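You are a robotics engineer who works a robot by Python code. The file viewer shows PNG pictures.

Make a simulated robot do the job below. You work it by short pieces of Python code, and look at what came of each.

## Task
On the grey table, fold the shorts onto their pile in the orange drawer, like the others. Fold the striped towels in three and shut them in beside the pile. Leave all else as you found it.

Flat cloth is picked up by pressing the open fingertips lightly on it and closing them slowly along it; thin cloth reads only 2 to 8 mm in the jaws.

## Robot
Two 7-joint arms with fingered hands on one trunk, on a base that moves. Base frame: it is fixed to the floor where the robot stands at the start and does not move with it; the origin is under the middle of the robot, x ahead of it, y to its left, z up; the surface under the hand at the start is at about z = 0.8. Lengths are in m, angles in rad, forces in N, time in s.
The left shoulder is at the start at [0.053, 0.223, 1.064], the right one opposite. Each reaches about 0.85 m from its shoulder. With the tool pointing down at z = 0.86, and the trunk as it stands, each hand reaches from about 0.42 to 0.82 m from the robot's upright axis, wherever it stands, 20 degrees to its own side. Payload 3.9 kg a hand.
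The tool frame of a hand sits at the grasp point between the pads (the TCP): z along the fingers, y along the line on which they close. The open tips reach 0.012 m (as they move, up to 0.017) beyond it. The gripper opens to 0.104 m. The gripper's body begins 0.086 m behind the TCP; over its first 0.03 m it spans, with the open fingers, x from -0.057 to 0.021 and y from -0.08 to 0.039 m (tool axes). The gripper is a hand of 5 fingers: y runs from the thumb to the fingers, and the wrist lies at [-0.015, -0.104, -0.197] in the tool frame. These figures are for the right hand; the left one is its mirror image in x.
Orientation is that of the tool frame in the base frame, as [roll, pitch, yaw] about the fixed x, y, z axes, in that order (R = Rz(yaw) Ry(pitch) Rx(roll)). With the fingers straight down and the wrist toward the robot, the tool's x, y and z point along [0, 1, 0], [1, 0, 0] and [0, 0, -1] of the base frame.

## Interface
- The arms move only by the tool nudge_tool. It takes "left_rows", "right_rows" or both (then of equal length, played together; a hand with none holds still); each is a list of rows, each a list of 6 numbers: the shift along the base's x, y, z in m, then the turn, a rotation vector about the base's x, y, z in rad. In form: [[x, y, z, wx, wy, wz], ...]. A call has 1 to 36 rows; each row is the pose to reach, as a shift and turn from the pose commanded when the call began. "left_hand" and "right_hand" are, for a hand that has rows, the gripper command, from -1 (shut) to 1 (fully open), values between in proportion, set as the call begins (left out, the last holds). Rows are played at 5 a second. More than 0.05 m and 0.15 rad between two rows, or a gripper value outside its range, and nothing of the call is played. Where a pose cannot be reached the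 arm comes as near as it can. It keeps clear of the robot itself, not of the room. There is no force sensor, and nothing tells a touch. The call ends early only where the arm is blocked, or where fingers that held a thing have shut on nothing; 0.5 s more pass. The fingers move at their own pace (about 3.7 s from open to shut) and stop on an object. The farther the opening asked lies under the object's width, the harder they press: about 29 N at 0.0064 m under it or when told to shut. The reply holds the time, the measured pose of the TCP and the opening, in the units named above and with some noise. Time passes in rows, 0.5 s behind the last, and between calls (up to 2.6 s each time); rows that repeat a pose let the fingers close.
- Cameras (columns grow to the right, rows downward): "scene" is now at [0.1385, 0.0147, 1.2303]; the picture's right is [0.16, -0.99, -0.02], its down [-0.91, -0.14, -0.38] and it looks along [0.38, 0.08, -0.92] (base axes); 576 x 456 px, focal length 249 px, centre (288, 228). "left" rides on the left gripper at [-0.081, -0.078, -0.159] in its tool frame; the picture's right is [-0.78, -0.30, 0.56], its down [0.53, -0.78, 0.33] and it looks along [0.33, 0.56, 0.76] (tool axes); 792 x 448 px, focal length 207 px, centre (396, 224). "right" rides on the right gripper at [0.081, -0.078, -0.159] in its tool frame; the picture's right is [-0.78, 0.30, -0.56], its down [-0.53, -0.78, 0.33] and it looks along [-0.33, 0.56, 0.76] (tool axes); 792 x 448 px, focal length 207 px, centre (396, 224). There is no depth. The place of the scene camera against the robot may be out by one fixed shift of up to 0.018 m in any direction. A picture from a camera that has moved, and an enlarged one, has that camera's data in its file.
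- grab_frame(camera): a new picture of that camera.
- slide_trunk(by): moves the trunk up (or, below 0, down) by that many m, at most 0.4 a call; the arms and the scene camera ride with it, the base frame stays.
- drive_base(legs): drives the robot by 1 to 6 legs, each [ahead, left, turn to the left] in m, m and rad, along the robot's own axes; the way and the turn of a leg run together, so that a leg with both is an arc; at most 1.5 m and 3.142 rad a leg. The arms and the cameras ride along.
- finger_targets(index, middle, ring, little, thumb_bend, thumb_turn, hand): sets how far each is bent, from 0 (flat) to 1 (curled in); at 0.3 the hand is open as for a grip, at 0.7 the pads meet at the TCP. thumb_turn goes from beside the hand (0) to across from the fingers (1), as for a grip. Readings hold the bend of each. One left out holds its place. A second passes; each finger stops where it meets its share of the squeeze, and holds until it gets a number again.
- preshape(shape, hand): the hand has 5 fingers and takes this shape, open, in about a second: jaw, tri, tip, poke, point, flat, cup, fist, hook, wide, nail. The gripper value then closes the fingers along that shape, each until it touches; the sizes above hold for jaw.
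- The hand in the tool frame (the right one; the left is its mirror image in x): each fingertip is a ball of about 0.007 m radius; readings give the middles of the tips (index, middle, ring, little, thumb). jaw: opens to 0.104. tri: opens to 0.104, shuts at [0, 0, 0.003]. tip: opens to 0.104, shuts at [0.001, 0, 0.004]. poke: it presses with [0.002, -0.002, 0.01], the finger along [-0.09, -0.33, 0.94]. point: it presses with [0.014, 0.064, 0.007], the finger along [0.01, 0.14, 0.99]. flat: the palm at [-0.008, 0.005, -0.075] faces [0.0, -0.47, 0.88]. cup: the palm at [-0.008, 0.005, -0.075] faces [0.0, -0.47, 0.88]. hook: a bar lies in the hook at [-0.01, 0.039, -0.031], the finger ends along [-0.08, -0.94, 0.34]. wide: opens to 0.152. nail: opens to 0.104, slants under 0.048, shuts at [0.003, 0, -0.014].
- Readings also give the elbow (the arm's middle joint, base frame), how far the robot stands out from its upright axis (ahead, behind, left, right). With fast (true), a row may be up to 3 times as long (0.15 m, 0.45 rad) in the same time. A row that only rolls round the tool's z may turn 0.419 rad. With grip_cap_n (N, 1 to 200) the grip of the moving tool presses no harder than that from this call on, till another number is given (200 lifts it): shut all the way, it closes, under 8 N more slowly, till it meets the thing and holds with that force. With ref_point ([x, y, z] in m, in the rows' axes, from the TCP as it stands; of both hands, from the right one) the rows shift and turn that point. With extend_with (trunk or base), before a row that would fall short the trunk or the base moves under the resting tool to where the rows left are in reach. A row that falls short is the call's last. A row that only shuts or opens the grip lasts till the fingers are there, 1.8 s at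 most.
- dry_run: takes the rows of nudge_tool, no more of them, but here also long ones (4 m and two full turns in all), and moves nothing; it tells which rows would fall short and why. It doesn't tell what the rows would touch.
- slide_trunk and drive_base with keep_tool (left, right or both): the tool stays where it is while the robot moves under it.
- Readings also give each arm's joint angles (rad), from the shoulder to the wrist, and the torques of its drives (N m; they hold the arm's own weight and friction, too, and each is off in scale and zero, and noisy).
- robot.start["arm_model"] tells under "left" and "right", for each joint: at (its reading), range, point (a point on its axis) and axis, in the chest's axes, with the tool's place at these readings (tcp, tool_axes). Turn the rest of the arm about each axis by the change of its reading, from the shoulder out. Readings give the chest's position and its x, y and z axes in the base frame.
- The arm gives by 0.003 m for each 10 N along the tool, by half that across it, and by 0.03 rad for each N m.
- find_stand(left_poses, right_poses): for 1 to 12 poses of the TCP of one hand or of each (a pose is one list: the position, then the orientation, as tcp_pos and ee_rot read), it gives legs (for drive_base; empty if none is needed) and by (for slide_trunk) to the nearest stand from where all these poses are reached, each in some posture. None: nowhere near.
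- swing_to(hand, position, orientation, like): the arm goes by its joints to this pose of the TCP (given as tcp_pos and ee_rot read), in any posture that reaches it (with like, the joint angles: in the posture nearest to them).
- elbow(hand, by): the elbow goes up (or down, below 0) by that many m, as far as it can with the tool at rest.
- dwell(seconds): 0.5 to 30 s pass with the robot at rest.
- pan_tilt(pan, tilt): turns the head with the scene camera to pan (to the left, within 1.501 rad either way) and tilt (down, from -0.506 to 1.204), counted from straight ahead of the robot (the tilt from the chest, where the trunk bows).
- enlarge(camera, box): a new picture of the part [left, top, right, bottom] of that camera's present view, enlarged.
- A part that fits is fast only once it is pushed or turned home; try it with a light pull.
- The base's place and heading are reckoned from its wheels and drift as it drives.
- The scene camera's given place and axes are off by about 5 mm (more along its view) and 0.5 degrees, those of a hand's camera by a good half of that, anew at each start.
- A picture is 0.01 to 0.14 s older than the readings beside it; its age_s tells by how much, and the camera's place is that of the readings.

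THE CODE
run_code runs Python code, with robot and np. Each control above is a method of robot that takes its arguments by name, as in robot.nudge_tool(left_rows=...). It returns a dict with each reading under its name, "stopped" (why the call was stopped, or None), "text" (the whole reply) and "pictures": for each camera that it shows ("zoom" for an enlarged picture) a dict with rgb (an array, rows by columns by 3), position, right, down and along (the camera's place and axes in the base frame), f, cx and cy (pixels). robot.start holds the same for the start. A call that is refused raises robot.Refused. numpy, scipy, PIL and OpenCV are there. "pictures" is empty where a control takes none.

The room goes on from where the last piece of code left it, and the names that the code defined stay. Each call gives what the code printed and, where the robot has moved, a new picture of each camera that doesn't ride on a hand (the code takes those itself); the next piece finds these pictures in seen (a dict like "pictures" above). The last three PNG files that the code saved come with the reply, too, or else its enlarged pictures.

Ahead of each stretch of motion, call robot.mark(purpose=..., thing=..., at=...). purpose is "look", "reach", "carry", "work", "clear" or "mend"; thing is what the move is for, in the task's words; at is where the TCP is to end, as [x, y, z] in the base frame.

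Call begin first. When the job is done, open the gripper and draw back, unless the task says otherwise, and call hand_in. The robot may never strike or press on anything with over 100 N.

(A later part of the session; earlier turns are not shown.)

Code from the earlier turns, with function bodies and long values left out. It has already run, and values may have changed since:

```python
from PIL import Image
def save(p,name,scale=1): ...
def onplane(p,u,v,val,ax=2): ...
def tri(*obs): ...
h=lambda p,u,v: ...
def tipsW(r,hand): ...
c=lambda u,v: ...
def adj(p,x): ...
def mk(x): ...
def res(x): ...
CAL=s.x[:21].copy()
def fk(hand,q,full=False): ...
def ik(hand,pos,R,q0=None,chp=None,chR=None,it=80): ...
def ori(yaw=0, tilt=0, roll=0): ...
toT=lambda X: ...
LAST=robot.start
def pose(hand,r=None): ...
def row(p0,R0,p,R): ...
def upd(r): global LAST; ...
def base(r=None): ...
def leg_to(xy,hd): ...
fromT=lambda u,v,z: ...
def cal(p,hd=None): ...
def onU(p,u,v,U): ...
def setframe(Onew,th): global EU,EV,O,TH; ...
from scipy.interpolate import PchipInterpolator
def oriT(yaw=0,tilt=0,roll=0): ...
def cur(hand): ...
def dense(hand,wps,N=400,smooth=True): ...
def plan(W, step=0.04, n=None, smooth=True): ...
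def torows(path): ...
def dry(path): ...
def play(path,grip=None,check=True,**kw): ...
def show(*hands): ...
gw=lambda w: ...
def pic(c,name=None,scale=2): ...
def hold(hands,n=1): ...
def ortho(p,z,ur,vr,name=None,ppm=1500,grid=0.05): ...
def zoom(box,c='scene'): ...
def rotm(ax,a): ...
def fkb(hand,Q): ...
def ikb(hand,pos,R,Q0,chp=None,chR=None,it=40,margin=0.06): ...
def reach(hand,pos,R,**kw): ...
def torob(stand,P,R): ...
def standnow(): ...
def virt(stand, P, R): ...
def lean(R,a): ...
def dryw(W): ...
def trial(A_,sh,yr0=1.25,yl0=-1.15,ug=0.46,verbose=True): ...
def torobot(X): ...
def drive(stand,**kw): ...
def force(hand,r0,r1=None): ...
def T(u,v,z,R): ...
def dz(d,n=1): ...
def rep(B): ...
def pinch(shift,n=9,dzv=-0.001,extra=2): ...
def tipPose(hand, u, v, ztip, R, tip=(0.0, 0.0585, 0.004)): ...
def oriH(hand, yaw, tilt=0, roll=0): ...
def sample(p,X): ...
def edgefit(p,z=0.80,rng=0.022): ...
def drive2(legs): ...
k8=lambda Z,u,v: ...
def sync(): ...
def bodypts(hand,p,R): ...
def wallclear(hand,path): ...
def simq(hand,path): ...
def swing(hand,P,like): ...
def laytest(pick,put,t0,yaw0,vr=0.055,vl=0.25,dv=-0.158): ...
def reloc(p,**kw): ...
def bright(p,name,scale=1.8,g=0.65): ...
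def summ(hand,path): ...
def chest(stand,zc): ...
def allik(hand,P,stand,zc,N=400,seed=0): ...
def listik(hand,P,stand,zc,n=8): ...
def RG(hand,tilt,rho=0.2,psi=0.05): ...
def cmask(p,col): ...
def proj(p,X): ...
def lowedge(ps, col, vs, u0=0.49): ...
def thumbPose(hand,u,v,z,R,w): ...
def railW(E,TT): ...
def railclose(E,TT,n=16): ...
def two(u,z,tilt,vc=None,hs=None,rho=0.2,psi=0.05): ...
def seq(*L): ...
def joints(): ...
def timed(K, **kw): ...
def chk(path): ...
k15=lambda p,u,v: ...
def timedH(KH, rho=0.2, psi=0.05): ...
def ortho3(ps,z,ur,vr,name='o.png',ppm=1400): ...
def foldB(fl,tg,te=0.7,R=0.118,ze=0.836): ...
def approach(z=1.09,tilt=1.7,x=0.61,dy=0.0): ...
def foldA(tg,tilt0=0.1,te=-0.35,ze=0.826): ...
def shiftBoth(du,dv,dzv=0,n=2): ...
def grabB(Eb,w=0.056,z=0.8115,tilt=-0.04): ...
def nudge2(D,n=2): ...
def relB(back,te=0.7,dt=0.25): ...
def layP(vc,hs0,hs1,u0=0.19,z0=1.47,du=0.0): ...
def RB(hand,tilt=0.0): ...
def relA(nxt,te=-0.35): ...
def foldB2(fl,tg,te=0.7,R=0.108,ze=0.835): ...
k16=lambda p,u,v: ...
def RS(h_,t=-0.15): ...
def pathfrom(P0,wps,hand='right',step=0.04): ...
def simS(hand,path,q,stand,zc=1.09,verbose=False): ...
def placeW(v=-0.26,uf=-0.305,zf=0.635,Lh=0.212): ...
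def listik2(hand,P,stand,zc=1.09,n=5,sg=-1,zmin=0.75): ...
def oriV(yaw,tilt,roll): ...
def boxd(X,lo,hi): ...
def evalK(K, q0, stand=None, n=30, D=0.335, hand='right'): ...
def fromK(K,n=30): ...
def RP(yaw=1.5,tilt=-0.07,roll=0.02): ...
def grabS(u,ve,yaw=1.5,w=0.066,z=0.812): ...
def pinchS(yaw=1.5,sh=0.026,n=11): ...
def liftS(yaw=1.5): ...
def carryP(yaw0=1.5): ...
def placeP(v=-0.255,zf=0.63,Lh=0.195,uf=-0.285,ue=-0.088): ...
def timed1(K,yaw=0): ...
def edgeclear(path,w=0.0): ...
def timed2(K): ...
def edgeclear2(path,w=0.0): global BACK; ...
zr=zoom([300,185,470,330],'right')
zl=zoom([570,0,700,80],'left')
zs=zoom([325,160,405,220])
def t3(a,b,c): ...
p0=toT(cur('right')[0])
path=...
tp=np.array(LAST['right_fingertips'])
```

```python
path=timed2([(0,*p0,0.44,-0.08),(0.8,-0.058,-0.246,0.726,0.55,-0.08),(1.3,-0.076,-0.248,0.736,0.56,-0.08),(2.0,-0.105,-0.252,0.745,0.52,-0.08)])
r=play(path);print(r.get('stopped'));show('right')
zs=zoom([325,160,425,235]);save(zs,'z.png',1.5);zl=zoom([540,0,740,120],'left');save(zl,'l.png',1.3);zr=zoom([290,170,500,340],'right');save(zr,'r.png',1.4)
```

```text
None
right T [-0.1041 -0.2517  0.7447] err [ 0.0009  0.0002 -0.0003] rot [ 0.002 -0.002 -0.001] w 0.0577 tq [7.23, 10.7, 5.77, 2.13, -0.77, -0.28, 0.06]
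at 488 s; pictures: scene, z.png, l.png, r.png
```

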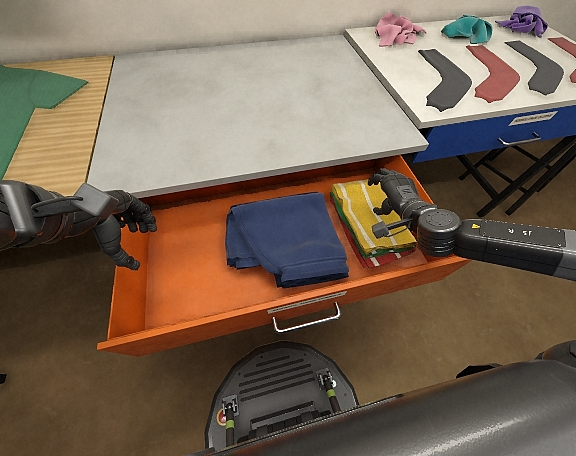

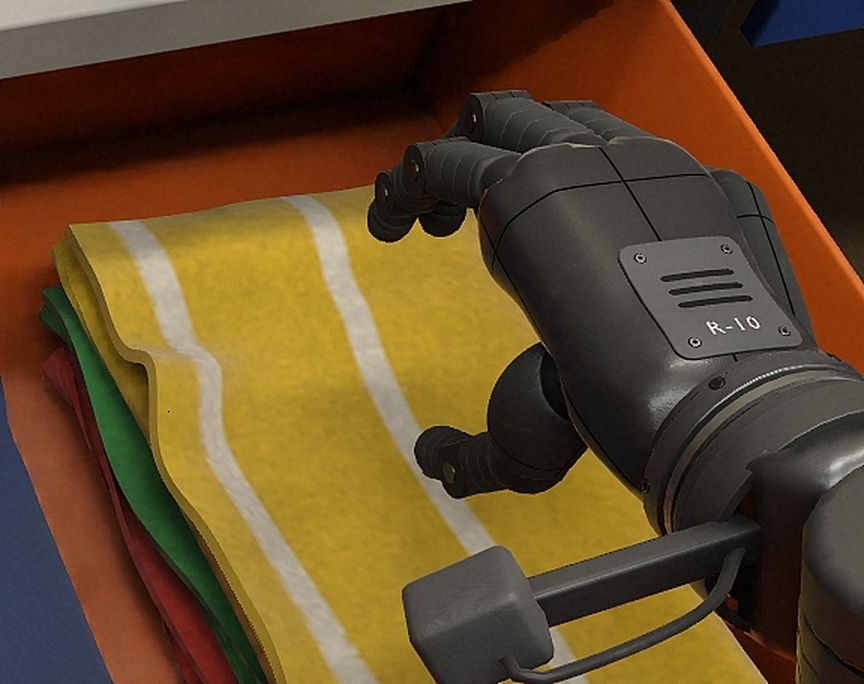

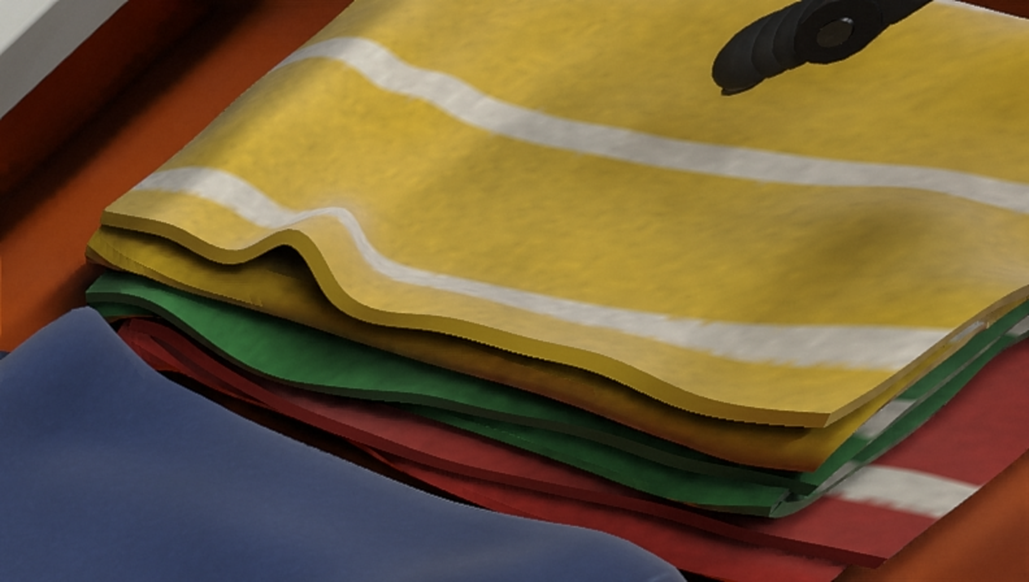

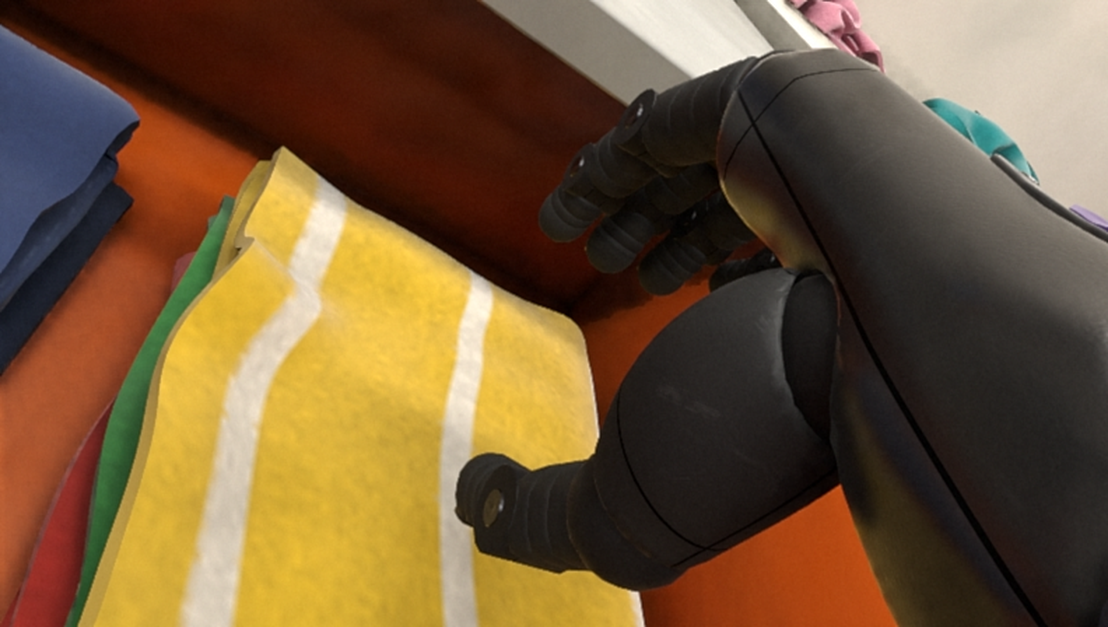

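```python
def t3(a,b,c):
    ob=[(p_,x[0]/s_,x[1]/s_) for p_,x,s_ in ((zr,a,1.4),(zl,b,1.3),(zs,c,1.5)) if x]
    x,e=tri(*ob);return toT(x),e
print('far left corner',t3((282,147),(106,208),(70,226)))
print('ripple',t3((250,240),(290,233),(147,352)))
print('stripe2 end',t3((481,277),None,(297,198)))
v=-0.195
W1=[T(-0.15,-0.24,0.81,oriH('right',0.1,0.56,0.03)),T(-0.26,-0.205,0.862,oriH('right',0.42,0.78,0.1)),T(-0.365,v,0.838,oriH('right',0.5,0.95,0.1)),T(-0.388,v,0.76,oriH('right',0.45,1.0,0.1))]
path=plan({'right':W1},step=0.035);chk(path)
def wallclear2(hand,path):
    out={}
    for p,R in path:
        B=dict(bodypts(hand,p,R));B['tcp']=(toT(p),0.015);B['knuckle']=(toT(p+R@np.array([0,0.03,-0.04])),0.015)
        for k_,(X,r_) in B.items():
            du=max(-0.342-X[0],X[0]+0.323,0);dz_=max(X[2]-0.776,0);d=np.hypot(du,dz_)-r_
            out[k_]=round(float(min(out.get(k_,9),d)),3)
    return out
print(wallclear2('right',path['right']))
W2=[T(-0.34,v,0.735,oriH('right',0.35,1.0,0.1)),T(-0.25,v,0.73,oriH('right',0.25,1.0,0.1)),T(-0.03,v,0.73,oriH('right',0.2,1.05,0.1))]
p2=pathfrom(path['right'][-1],W2,step=0.03)
print(len(p2),dry({'right':path['right'][::2]+p2}),summ('right',path['right']+p2))
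```

```text
far left corner (array([ 0.0122, -0.1851,  0.6851]), [0.0022, 0.0014, 0.0027])
ripple (array([-0.0584, -0.1859,  0.6971]), [0.0023, 0.0003, 0.0026])
stripe2 end (array([ 0.0164, -0.2814,  0.6719]), [0.0001, 0.0001])
right 12 step 0.040 rot 0.100 ('err 0.0000', 'qmin', array([ 0.27,  1.44, -1.86,  2.05, -2.07, -1.53,  1.86]), 'qmax', array([ 0.54,  1.92, -1.08,  2.41, -0.44, -0.63,  2.88]), 'elbow zmin 1.035', 'wrist zmin 0.777', 'qend', array([ 0.27,  1.5 , -1.86,  2.05, -2.04, -1.53,  2.69]))
every row is in reach
{'wrist': 0.056, 'cam': 0.082, 'thumb': 0.038, 'thumbbase': 0.076, 'heel': 0.081, 'tcp': 0.031, 'knuckle': 0.052}
13 every row is in reach ('err 0.0000', 'qmin', array([ 0.27,  1.02, -1.86,  1.55, -2.07, -1.53,  1.86]), 'qmax', array([ 0.77,  1.92, -1.08,  2.41, -0.44, -0.63,  2.88]), 'elbow zmin 0.937', 'wrist zmin 0.736', 'qend', array([ 0.77,  1.02, -1.5 ,  1.55, -1.46, -0.95,  2.75]))
at 488 s; pictures: scene
```

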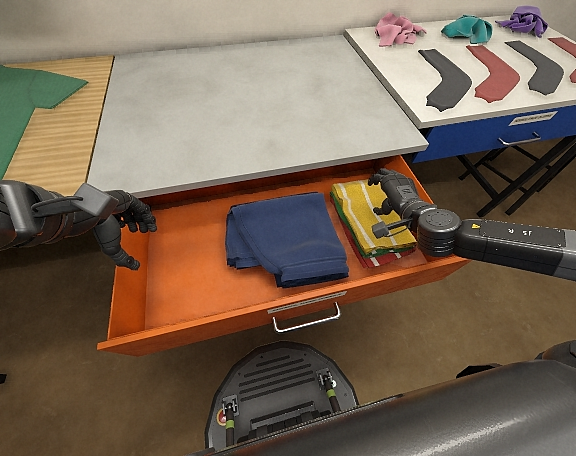

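```python
robot.mark(purpose='reach',thing='orange drawer',at=list(map(float,fromT(-0.388,v,0.76))))
r=play(path,{'right':-1});print(r.get('stopped'));show('right');print(LAST['right_bend'],LAST['right_fingertips'])
zs=zoom([210,150,440,310]);save(zs,'z.png',2)
z2=zoom([315,160,435,280]);save(z2,'z2.png',1.5)
ortho(zs,0.675,(-0.34,0.10),(-0.42,0.25),'o.png',ppm=1600)
```

```text
None
right T [-0.387  -0.1952  0.7597] err [ 0.0009 -0.0004 -0.0003] rot [-0.002 -0.001  0.001] w 0.0 tq [0.7, 12.81, 0.46, 2.96, -0.61, -0.99, 0.04]
[0.7, 0.71, 0.71, 0.71, 0.7, 1.0] [[0.0057, 0.0021, 0.0043], [-0.0106, 0.0043, 0.0022], [-0.0273, 0.0043, 0.0004], [-0.0423, 0.0056, -0.0128], [-0.0014, -0.0077, 0.0032]]
at 492 s; pictures: scene, z.png, z2.png, o.png
```

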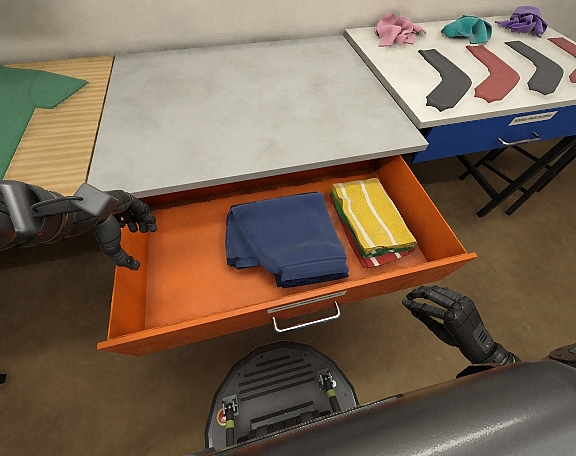

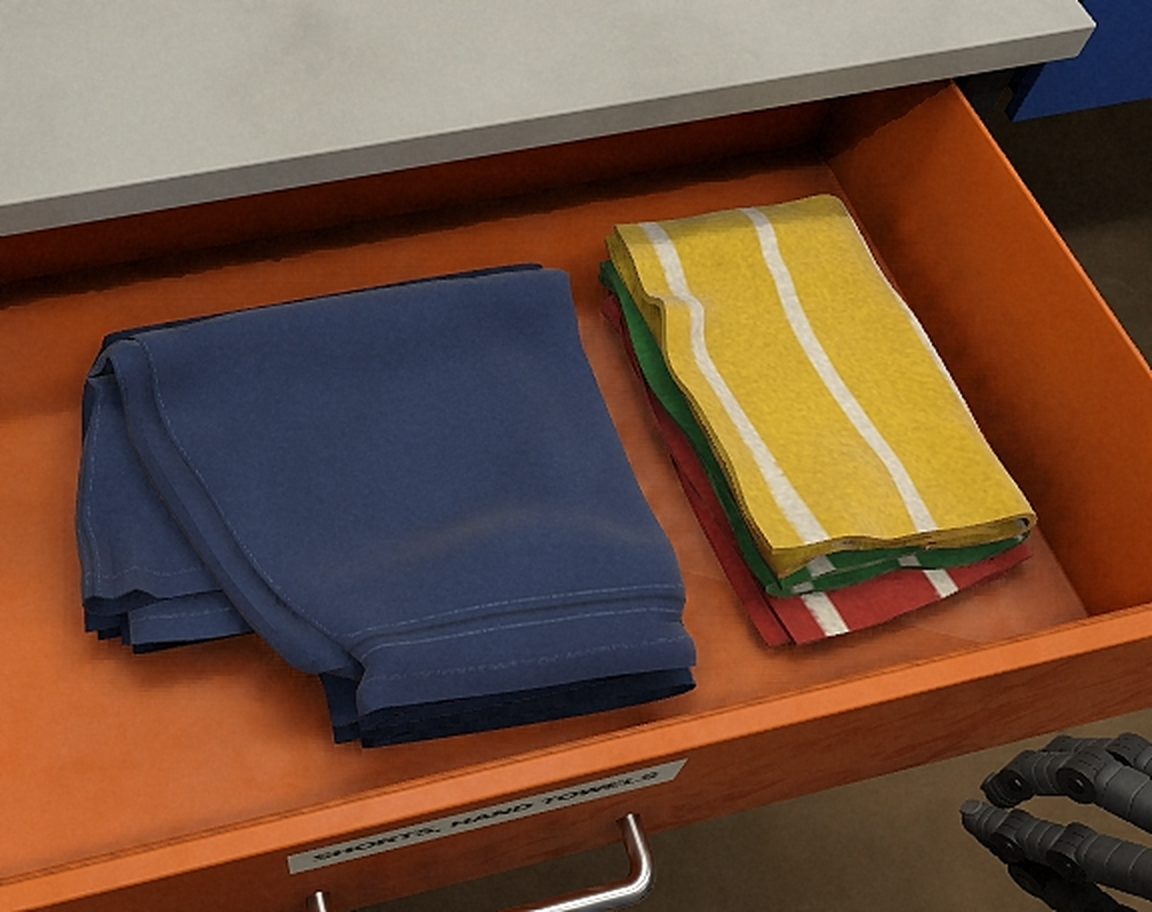

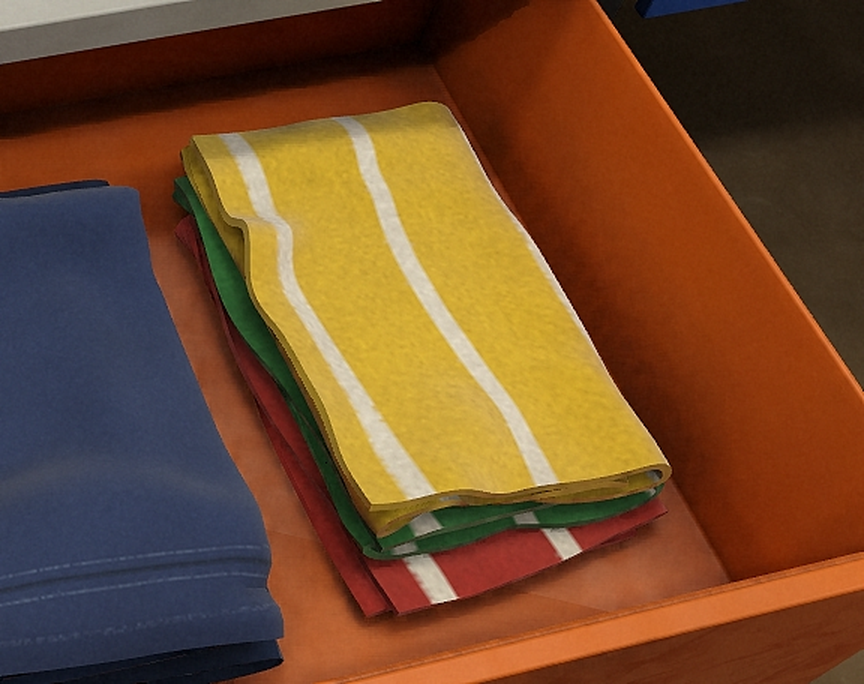

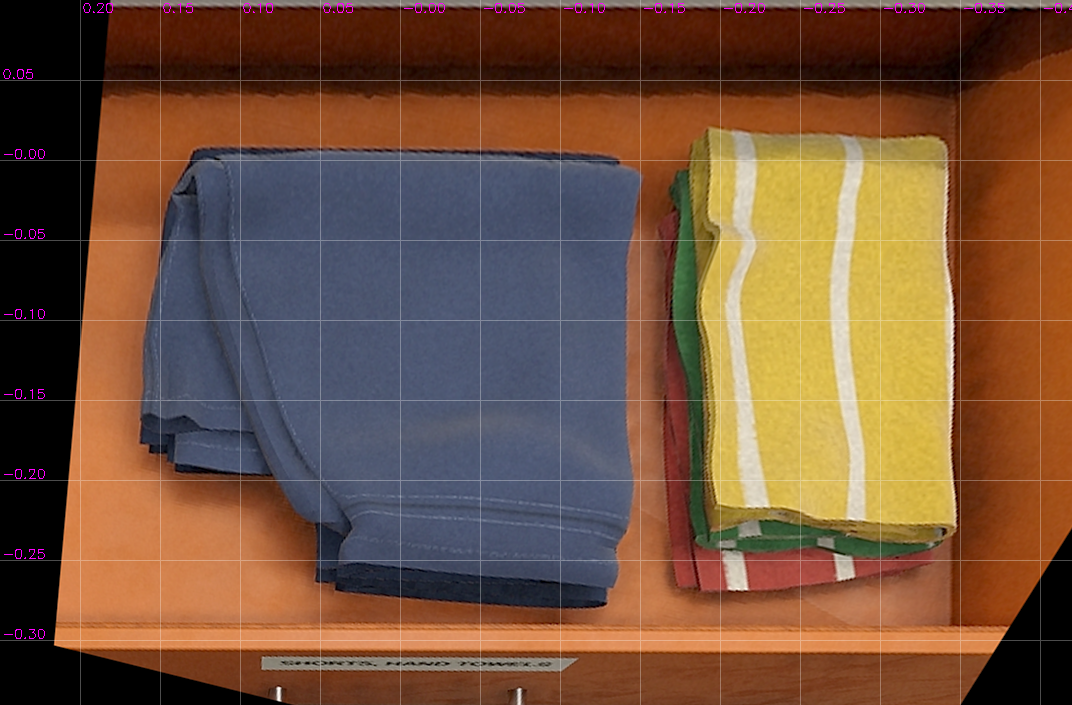

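```python
pl=pic('left','l.png',1.5);save(zoom([0,0,200,220],'left'),'l2.png',1.3);pr=pic('right','r.png',1.5)
print(list(robot.start['pictures'].keys()))
```

```text
['scene', 'right', 'left']
at 492 s; pictures: l.png, l2.png, r.png
```

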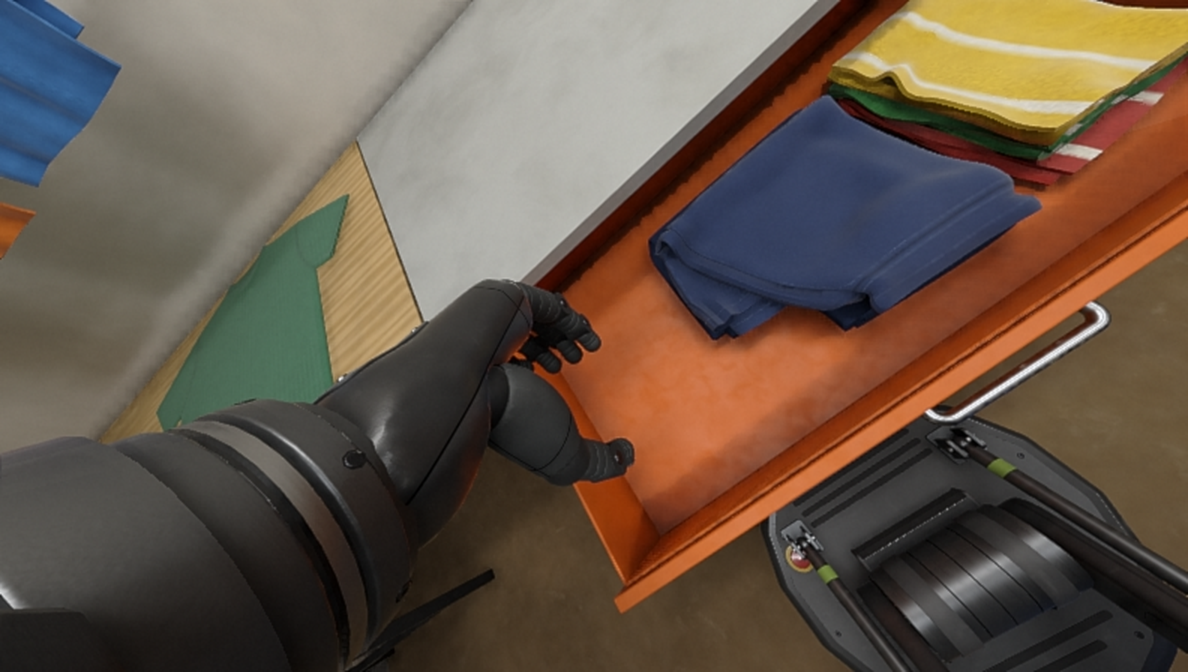

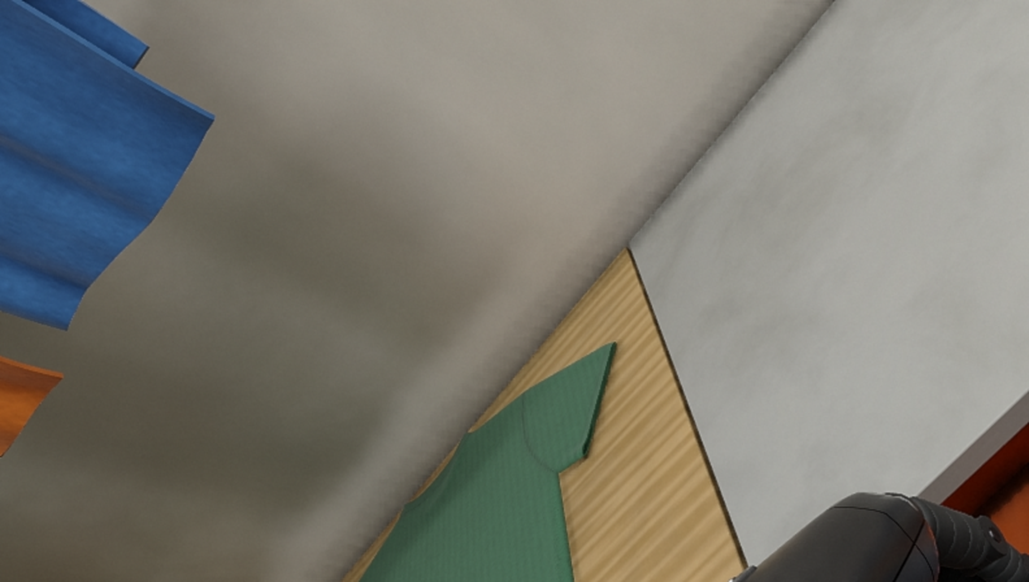

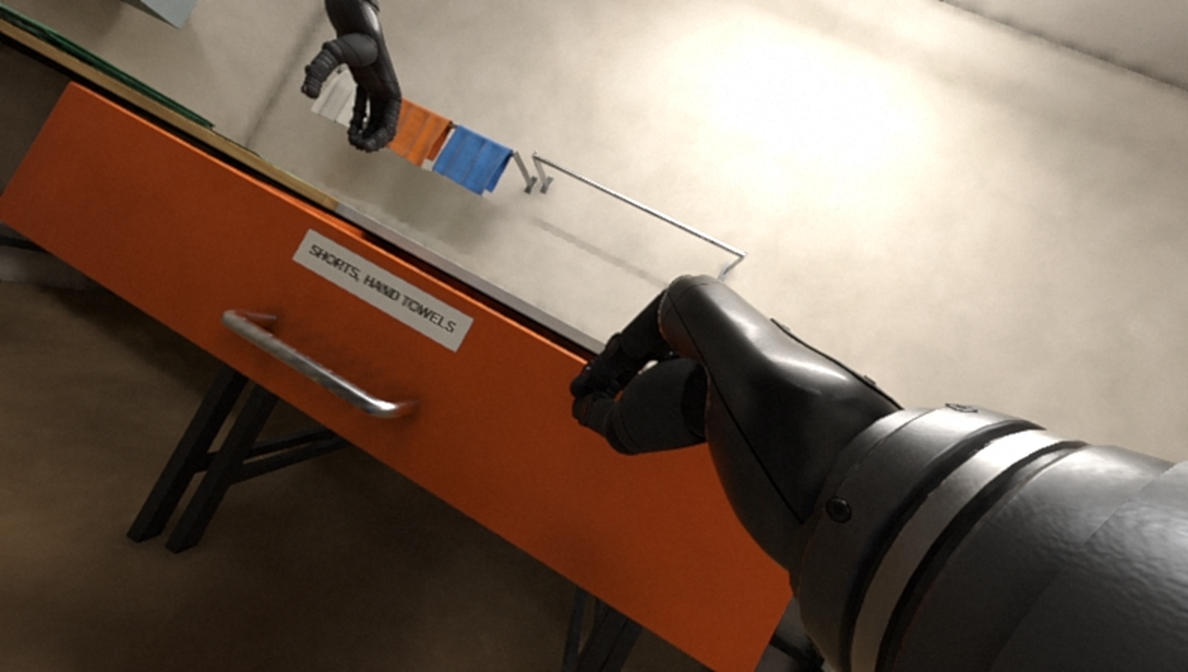

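```python
for k_,n_ in (('scene','s0.png'),('left','l0.png'),('right','r0.png')):
    if k_ in robot.start['pictures']: save(robot.start['pictures'][k_],n_,2 if k_=='scene' else 1.5)
```

```text
at 492 s; pictures: s0.png, l0.png, r0.png
```

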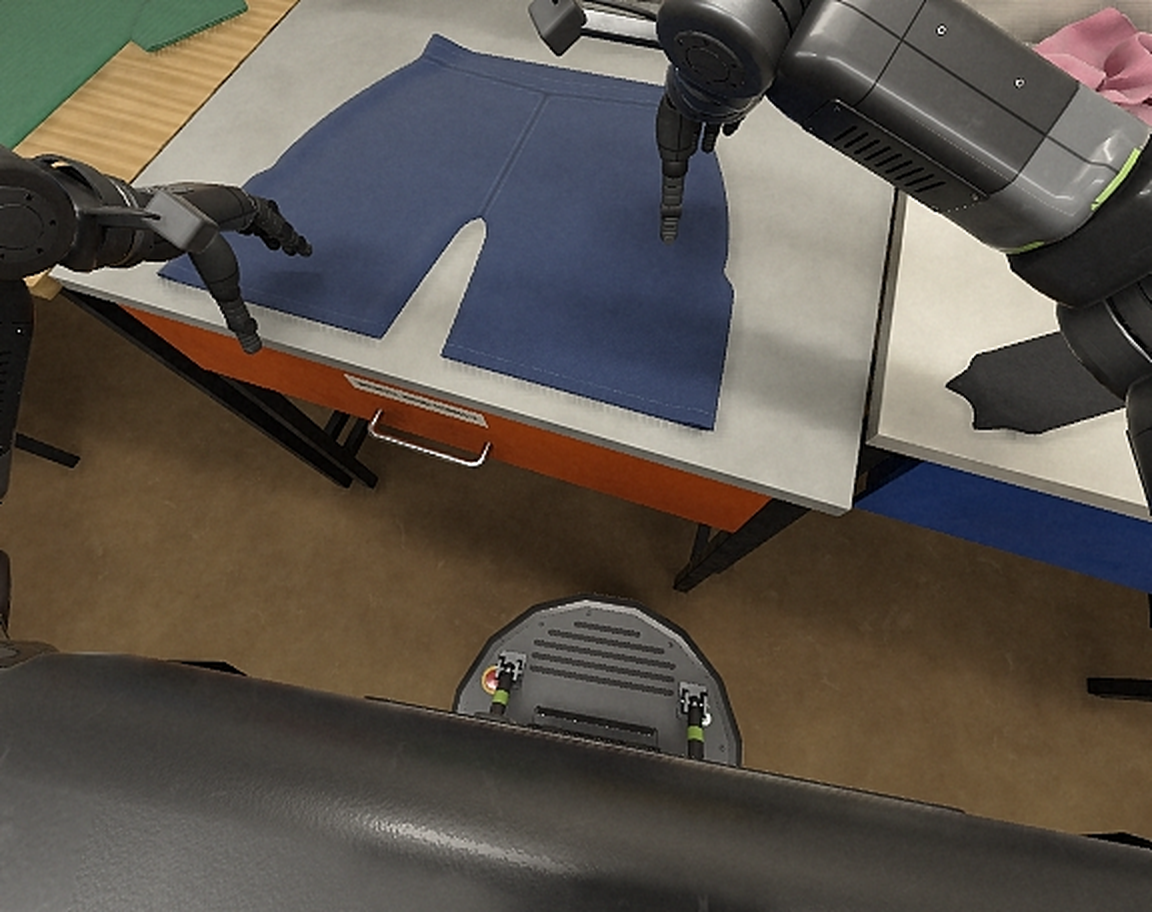

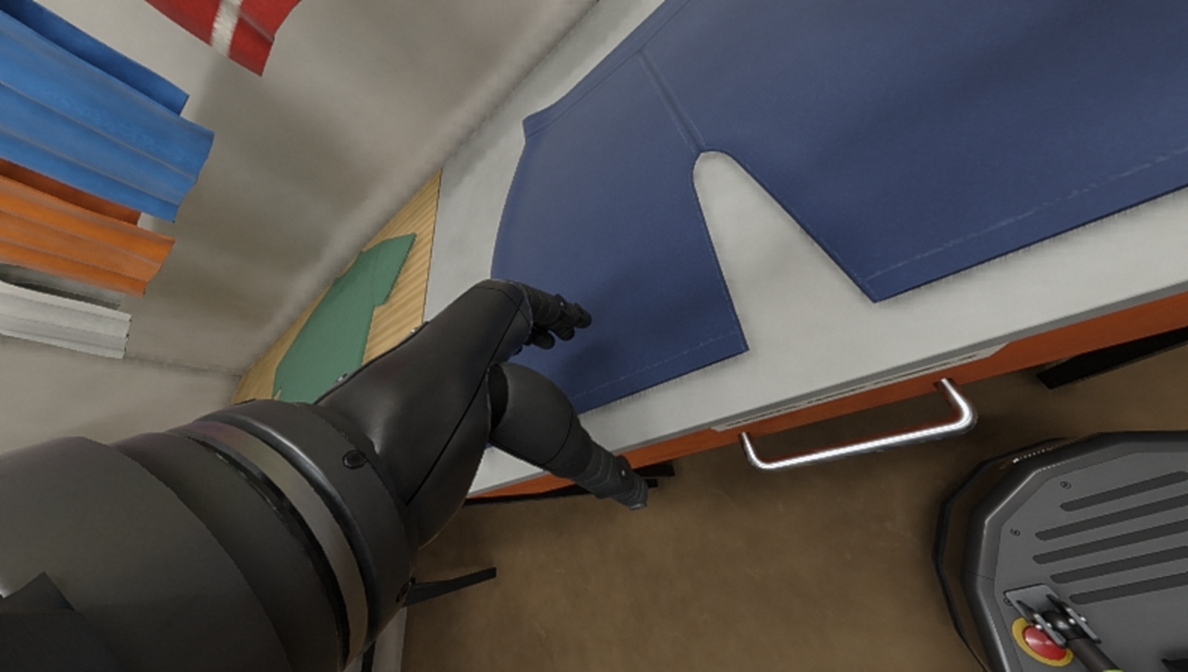

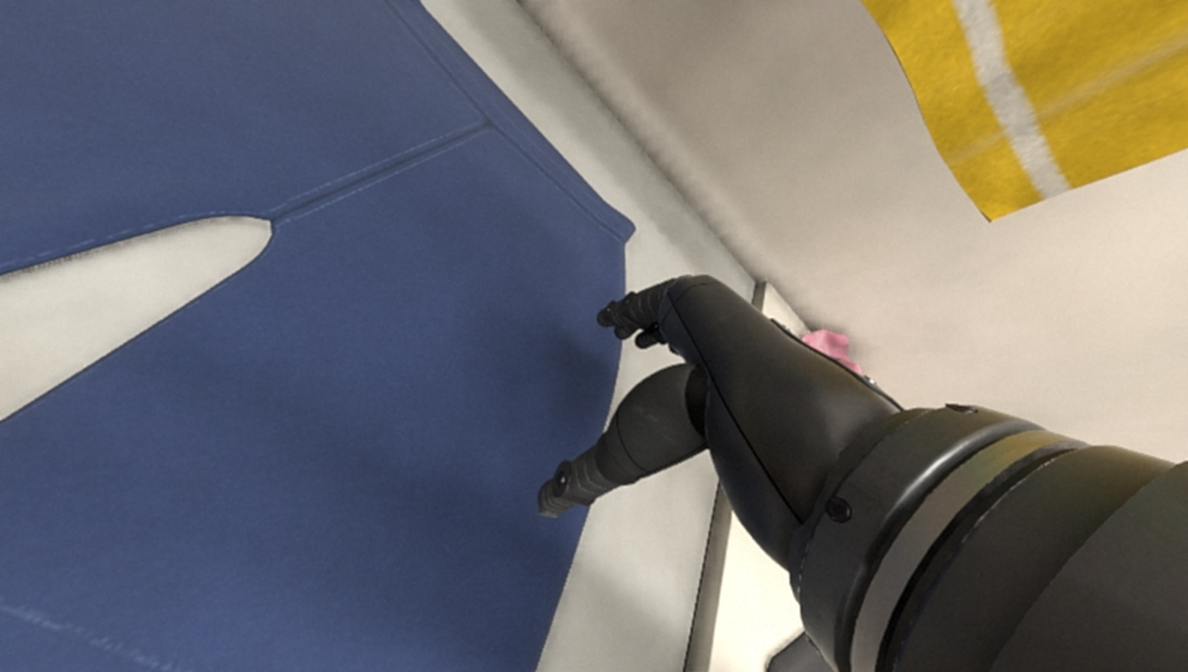

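```python
robot.mark(purpose='work',thing='orange drawer',at=list(map(float,fromT(-0.012,v,0.73))))
p0=toT(cur('right')[0])
K=np.array([(0,p0[0],p0[2],0.45,1.0),(0.9,-0.358,0.737,0.40,1.0),(1.7,-0.315,0.731,0.34,1.0),(3.0,-0.19,0.73,0.25,1.01),(4.2,-0.065,0.73,0.21,1.04),(5.0,-0.024,0.73,0.2,1.05),(5.8,-0.012,0.73,0.2,1.05)])
cs=PchipInterpolator(K[:,0],K[:,1:])
path={'right':[T(cs(t)[0],v,cs(t)[1],oriH('right',cs(t)[2],cs(t)[3],0.1)) for t in np.arange(1,30)/5]}
chk(path);print(np.diff([toT(a[0])[0] for a in path['right']]).round(3),edgeclear(path['right']))
B0=LAST
r=play(path);print(r.get('stopped'));show('right');print(LAST['right_bend'],[toT(x) for x in tipsW(LAST,'right')])
zs=zoom([130,130,450,300]);save(zs,'z.png',2);pr=pic('right','r.png',1.5);pl=pic('left','l.png',1.5)
```

```text
right 29 step 0.023 rot 0.016 ('err 0.0000', 'qmin', array([ 0.25,  0.98, -1.82,  1.49, -2.02, -1.52,  2.67]), 'qmax', array([ 0.78,  1.48, -1.46,  2.03, -1.47, -0.91,  2.77]), 'elbow zmin 0.931', 'wrist zmin 0.736', 'qend', array([ 0.78,  0.98, -1.46,  1.49, -1.48, -0.91,  2.77]))
every row is in reach
[0.006 0.007 0.008 0.008 0.009 0.011 0.012 0.014 0.016 0.019 0.02  0.021 0.021 0.021 0.021 0.023 0.023 0.022 0.02  0.016 0.013 0.012 0.01  0.006
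 0.004 0.004 0.003 0.001] 0.0
None
right T [-0.0108 -0.1951  0.7299] err [ 0.0011 -0.0003 -0.0001] rot [-0.004 -0.002  0.001] w 0.0 tq [11.89, 7.51, 6.86, 1.44, -0.32, -1.09, -0.01]
[0.7, 0.72, 0.71, 0.71, 0.7, 1.0] [array([-0.0073, -0.1886,  0.7301]), array([-0.0053, -0.2051,  0.7288]), array([-0.0047, -0.2215,  0.7294]), array([-0.0104, -0.2391,  0.737 ]), array([-0.0117, -0.1959,  0.7215])]
at 498 s; pictures: scene, z.png, r.png, l.png
```

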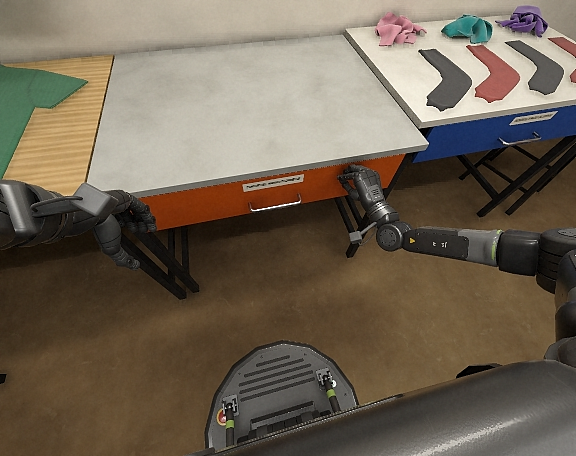

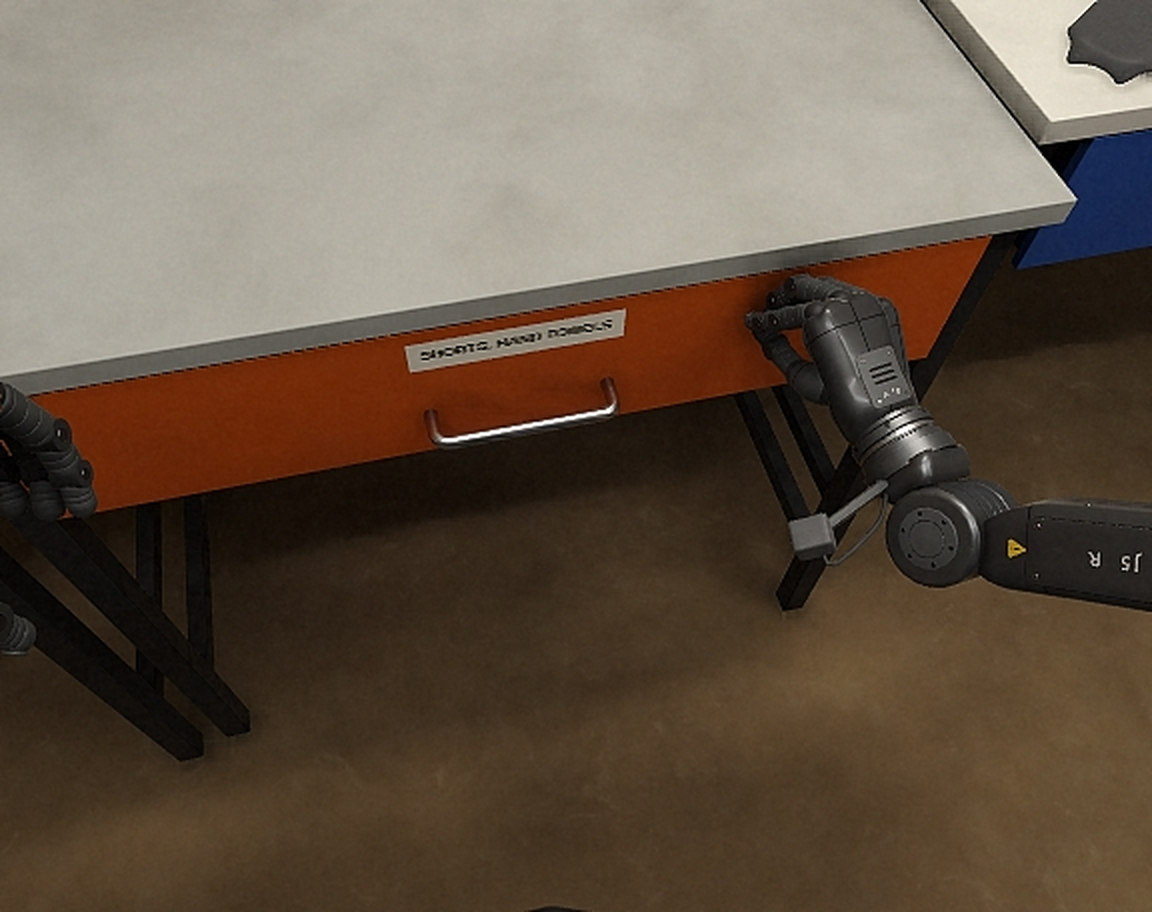

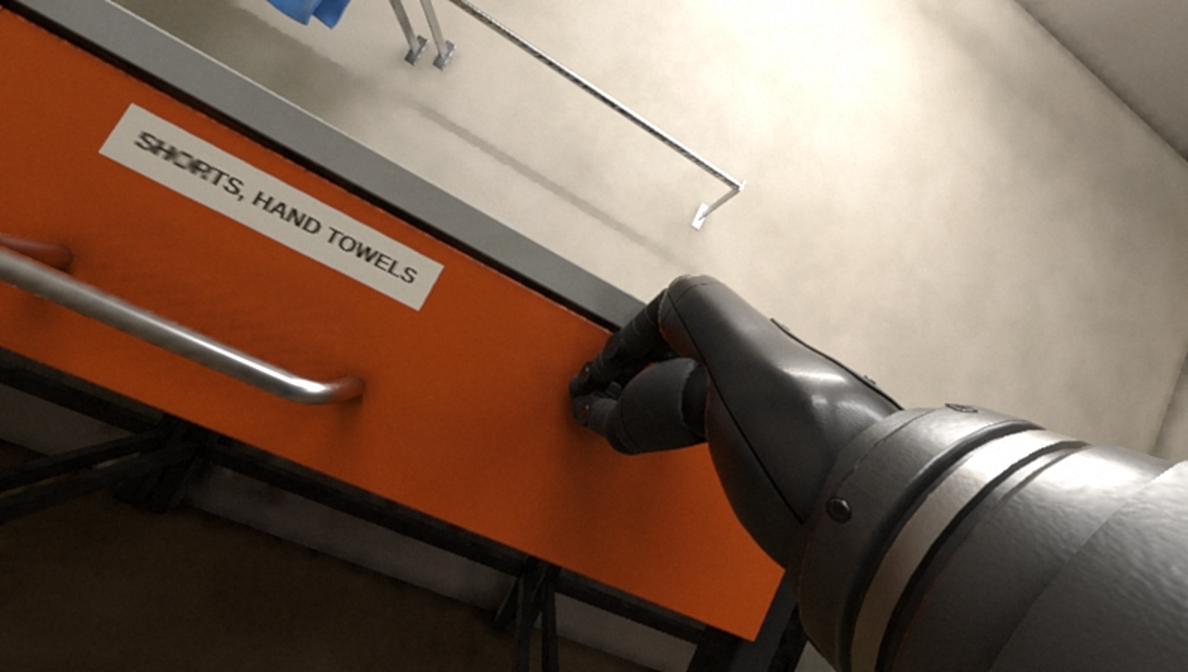

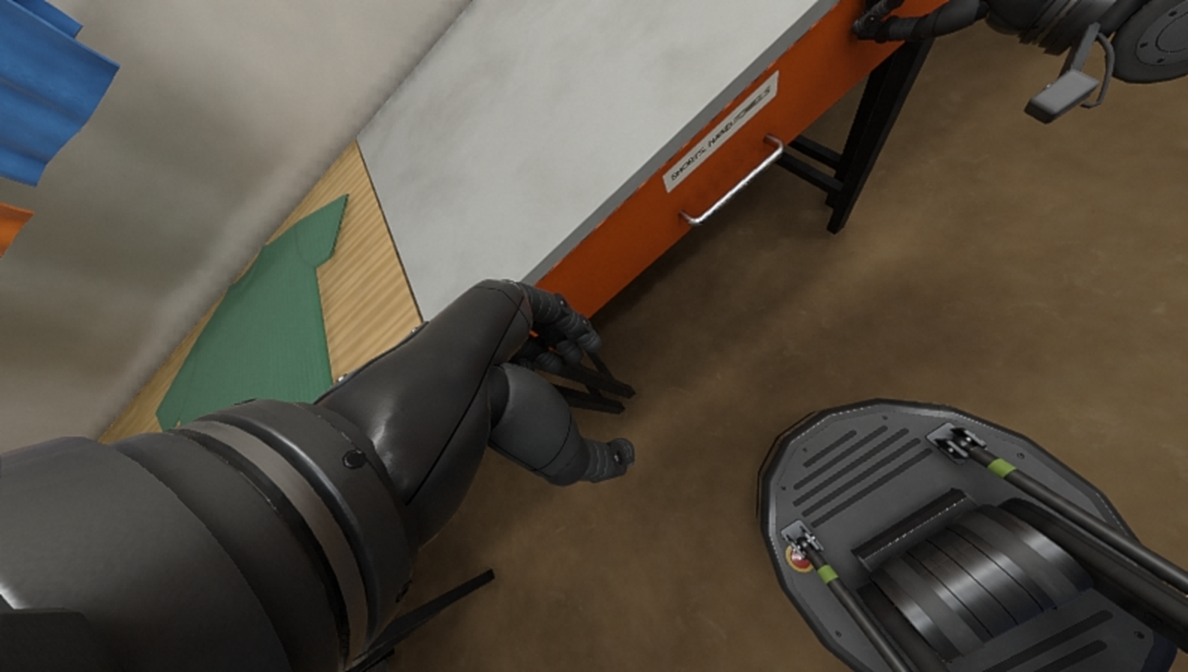

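```python
za=zoom([225,160,320,225]);save(za,'z.png',1.5)
zl=zoom([420,30,560,170],'left');save(zl,'l.png',1.3)
for nm,a,b,c in [('label TL',(404,347),(132,103),(663,180)),('label TR',(627,309),(444,266),(778,71)),('label BL',(410,373),(99,152),(668,193)),('label BR',(624,336),(419,311),(776,95))]:
    x,e=tri((zs,a[0]/2,a[1]/2),(pr,b[0]/1.5,b[1]/1.5),(pl,c[0]/1.5,c[1]/1.5));print(nm,toT(x),e)
x,e=tri((zs,608/2,384/2),(pr,351/1.5,387/1.5),(pl,770/1.5,139/1.5));print('post',toT(x),e)
print(toT(onplane(zs,525/2,426/2,toT(x)[2])))
```

```text
label TL [0.0024 0.0886 0.758 ] [0.0035, 0.0009, 0.0032]
label TR [ 0.0047 -0.0828  0.7581] [0.0033, 0.0015, 0.0021]
label BL [0.0028 0.0875 0.729 ] [0.0028, 0.0019, 0.0015]
label BR [ 0.0047 -0.0832  0.7276] [0.003, 0.0019, 0.0015]
post [-0.0003 -0.0733  0.6736] [0.0031, 0.0023, 0.0008]
[-0.0247  0.002   0.6736]
at 498 s; pictures: z.png, l.png
```

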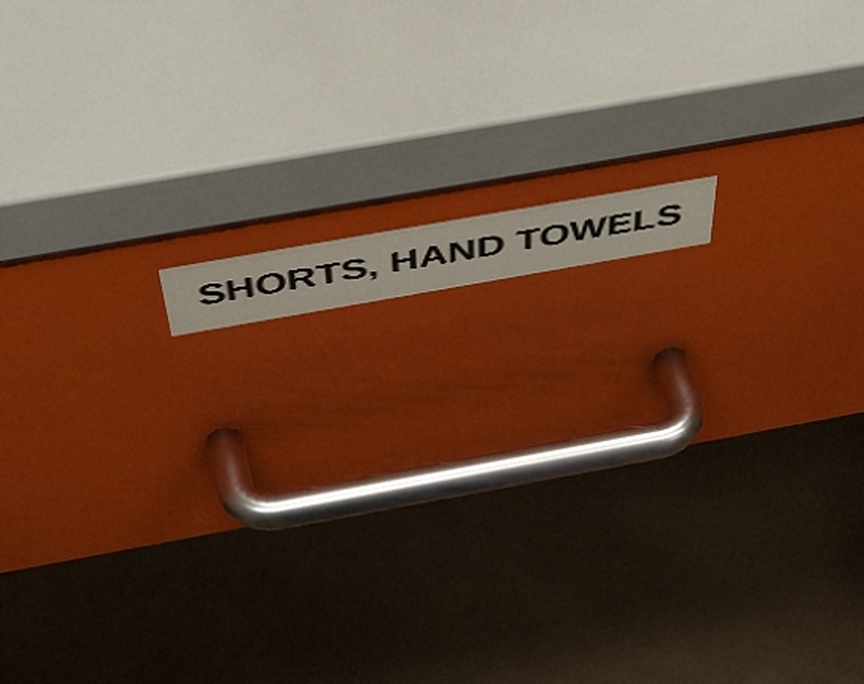

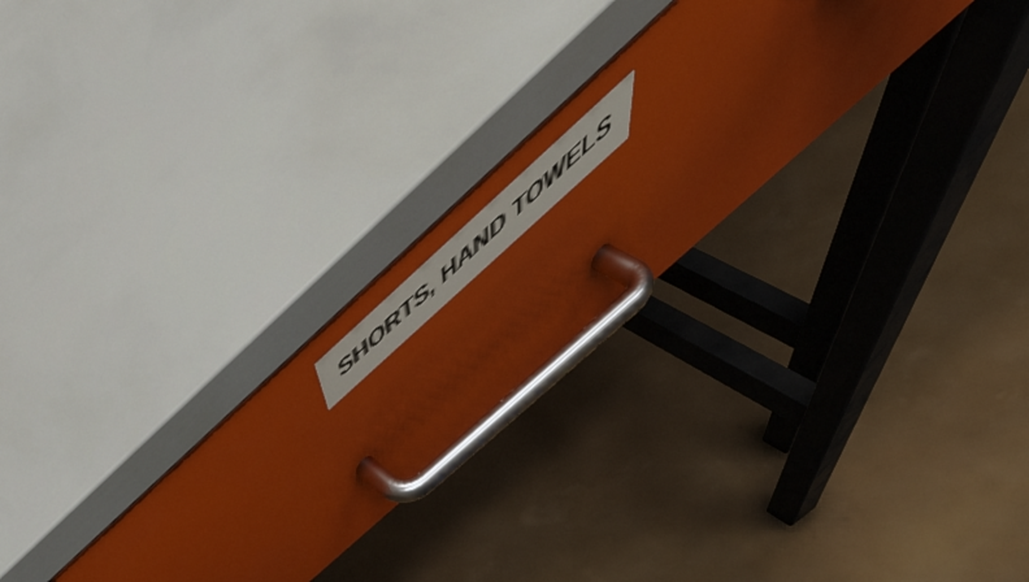

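```python
l0=adj(robot.start['pictures']['left'],CAL[9:15]);s0=cal(robot.start['pictures']['scene'])
Image.fromarray(l0['rgb']).crop((450,200,700,330)).resize((1500,780),Image.BICUBIC).save('a.png')
Image.fromarray(s0['rgb']).crop((150,160,270,250)).resize((1200,900),Image.BICUBIC).save('b.png')
ims=[]
for p_ in (l0,s0,zl,za):
    ortho(p_,0.6736,(-0.06,0.16),(-0.12,0.12),'/tmp/_o.png',ppm=1500,grid=0.02);a=np.array(Image.open('/tmp/_o.png'))
    ortho(p_,0.80,(-0.14,0.04),(-0.12,0.12),'/tmp/_o.png',ppm=1500,grid=0.02);b=np.array(Image.open('/tmp/_o.png'))
    ims.append(np.vstack([a,b]))
Image.fromarray(np.hstack(ims)).save('c.png')
```

```text
at 498 s; pictures: b.png, _o.png, c.png
```

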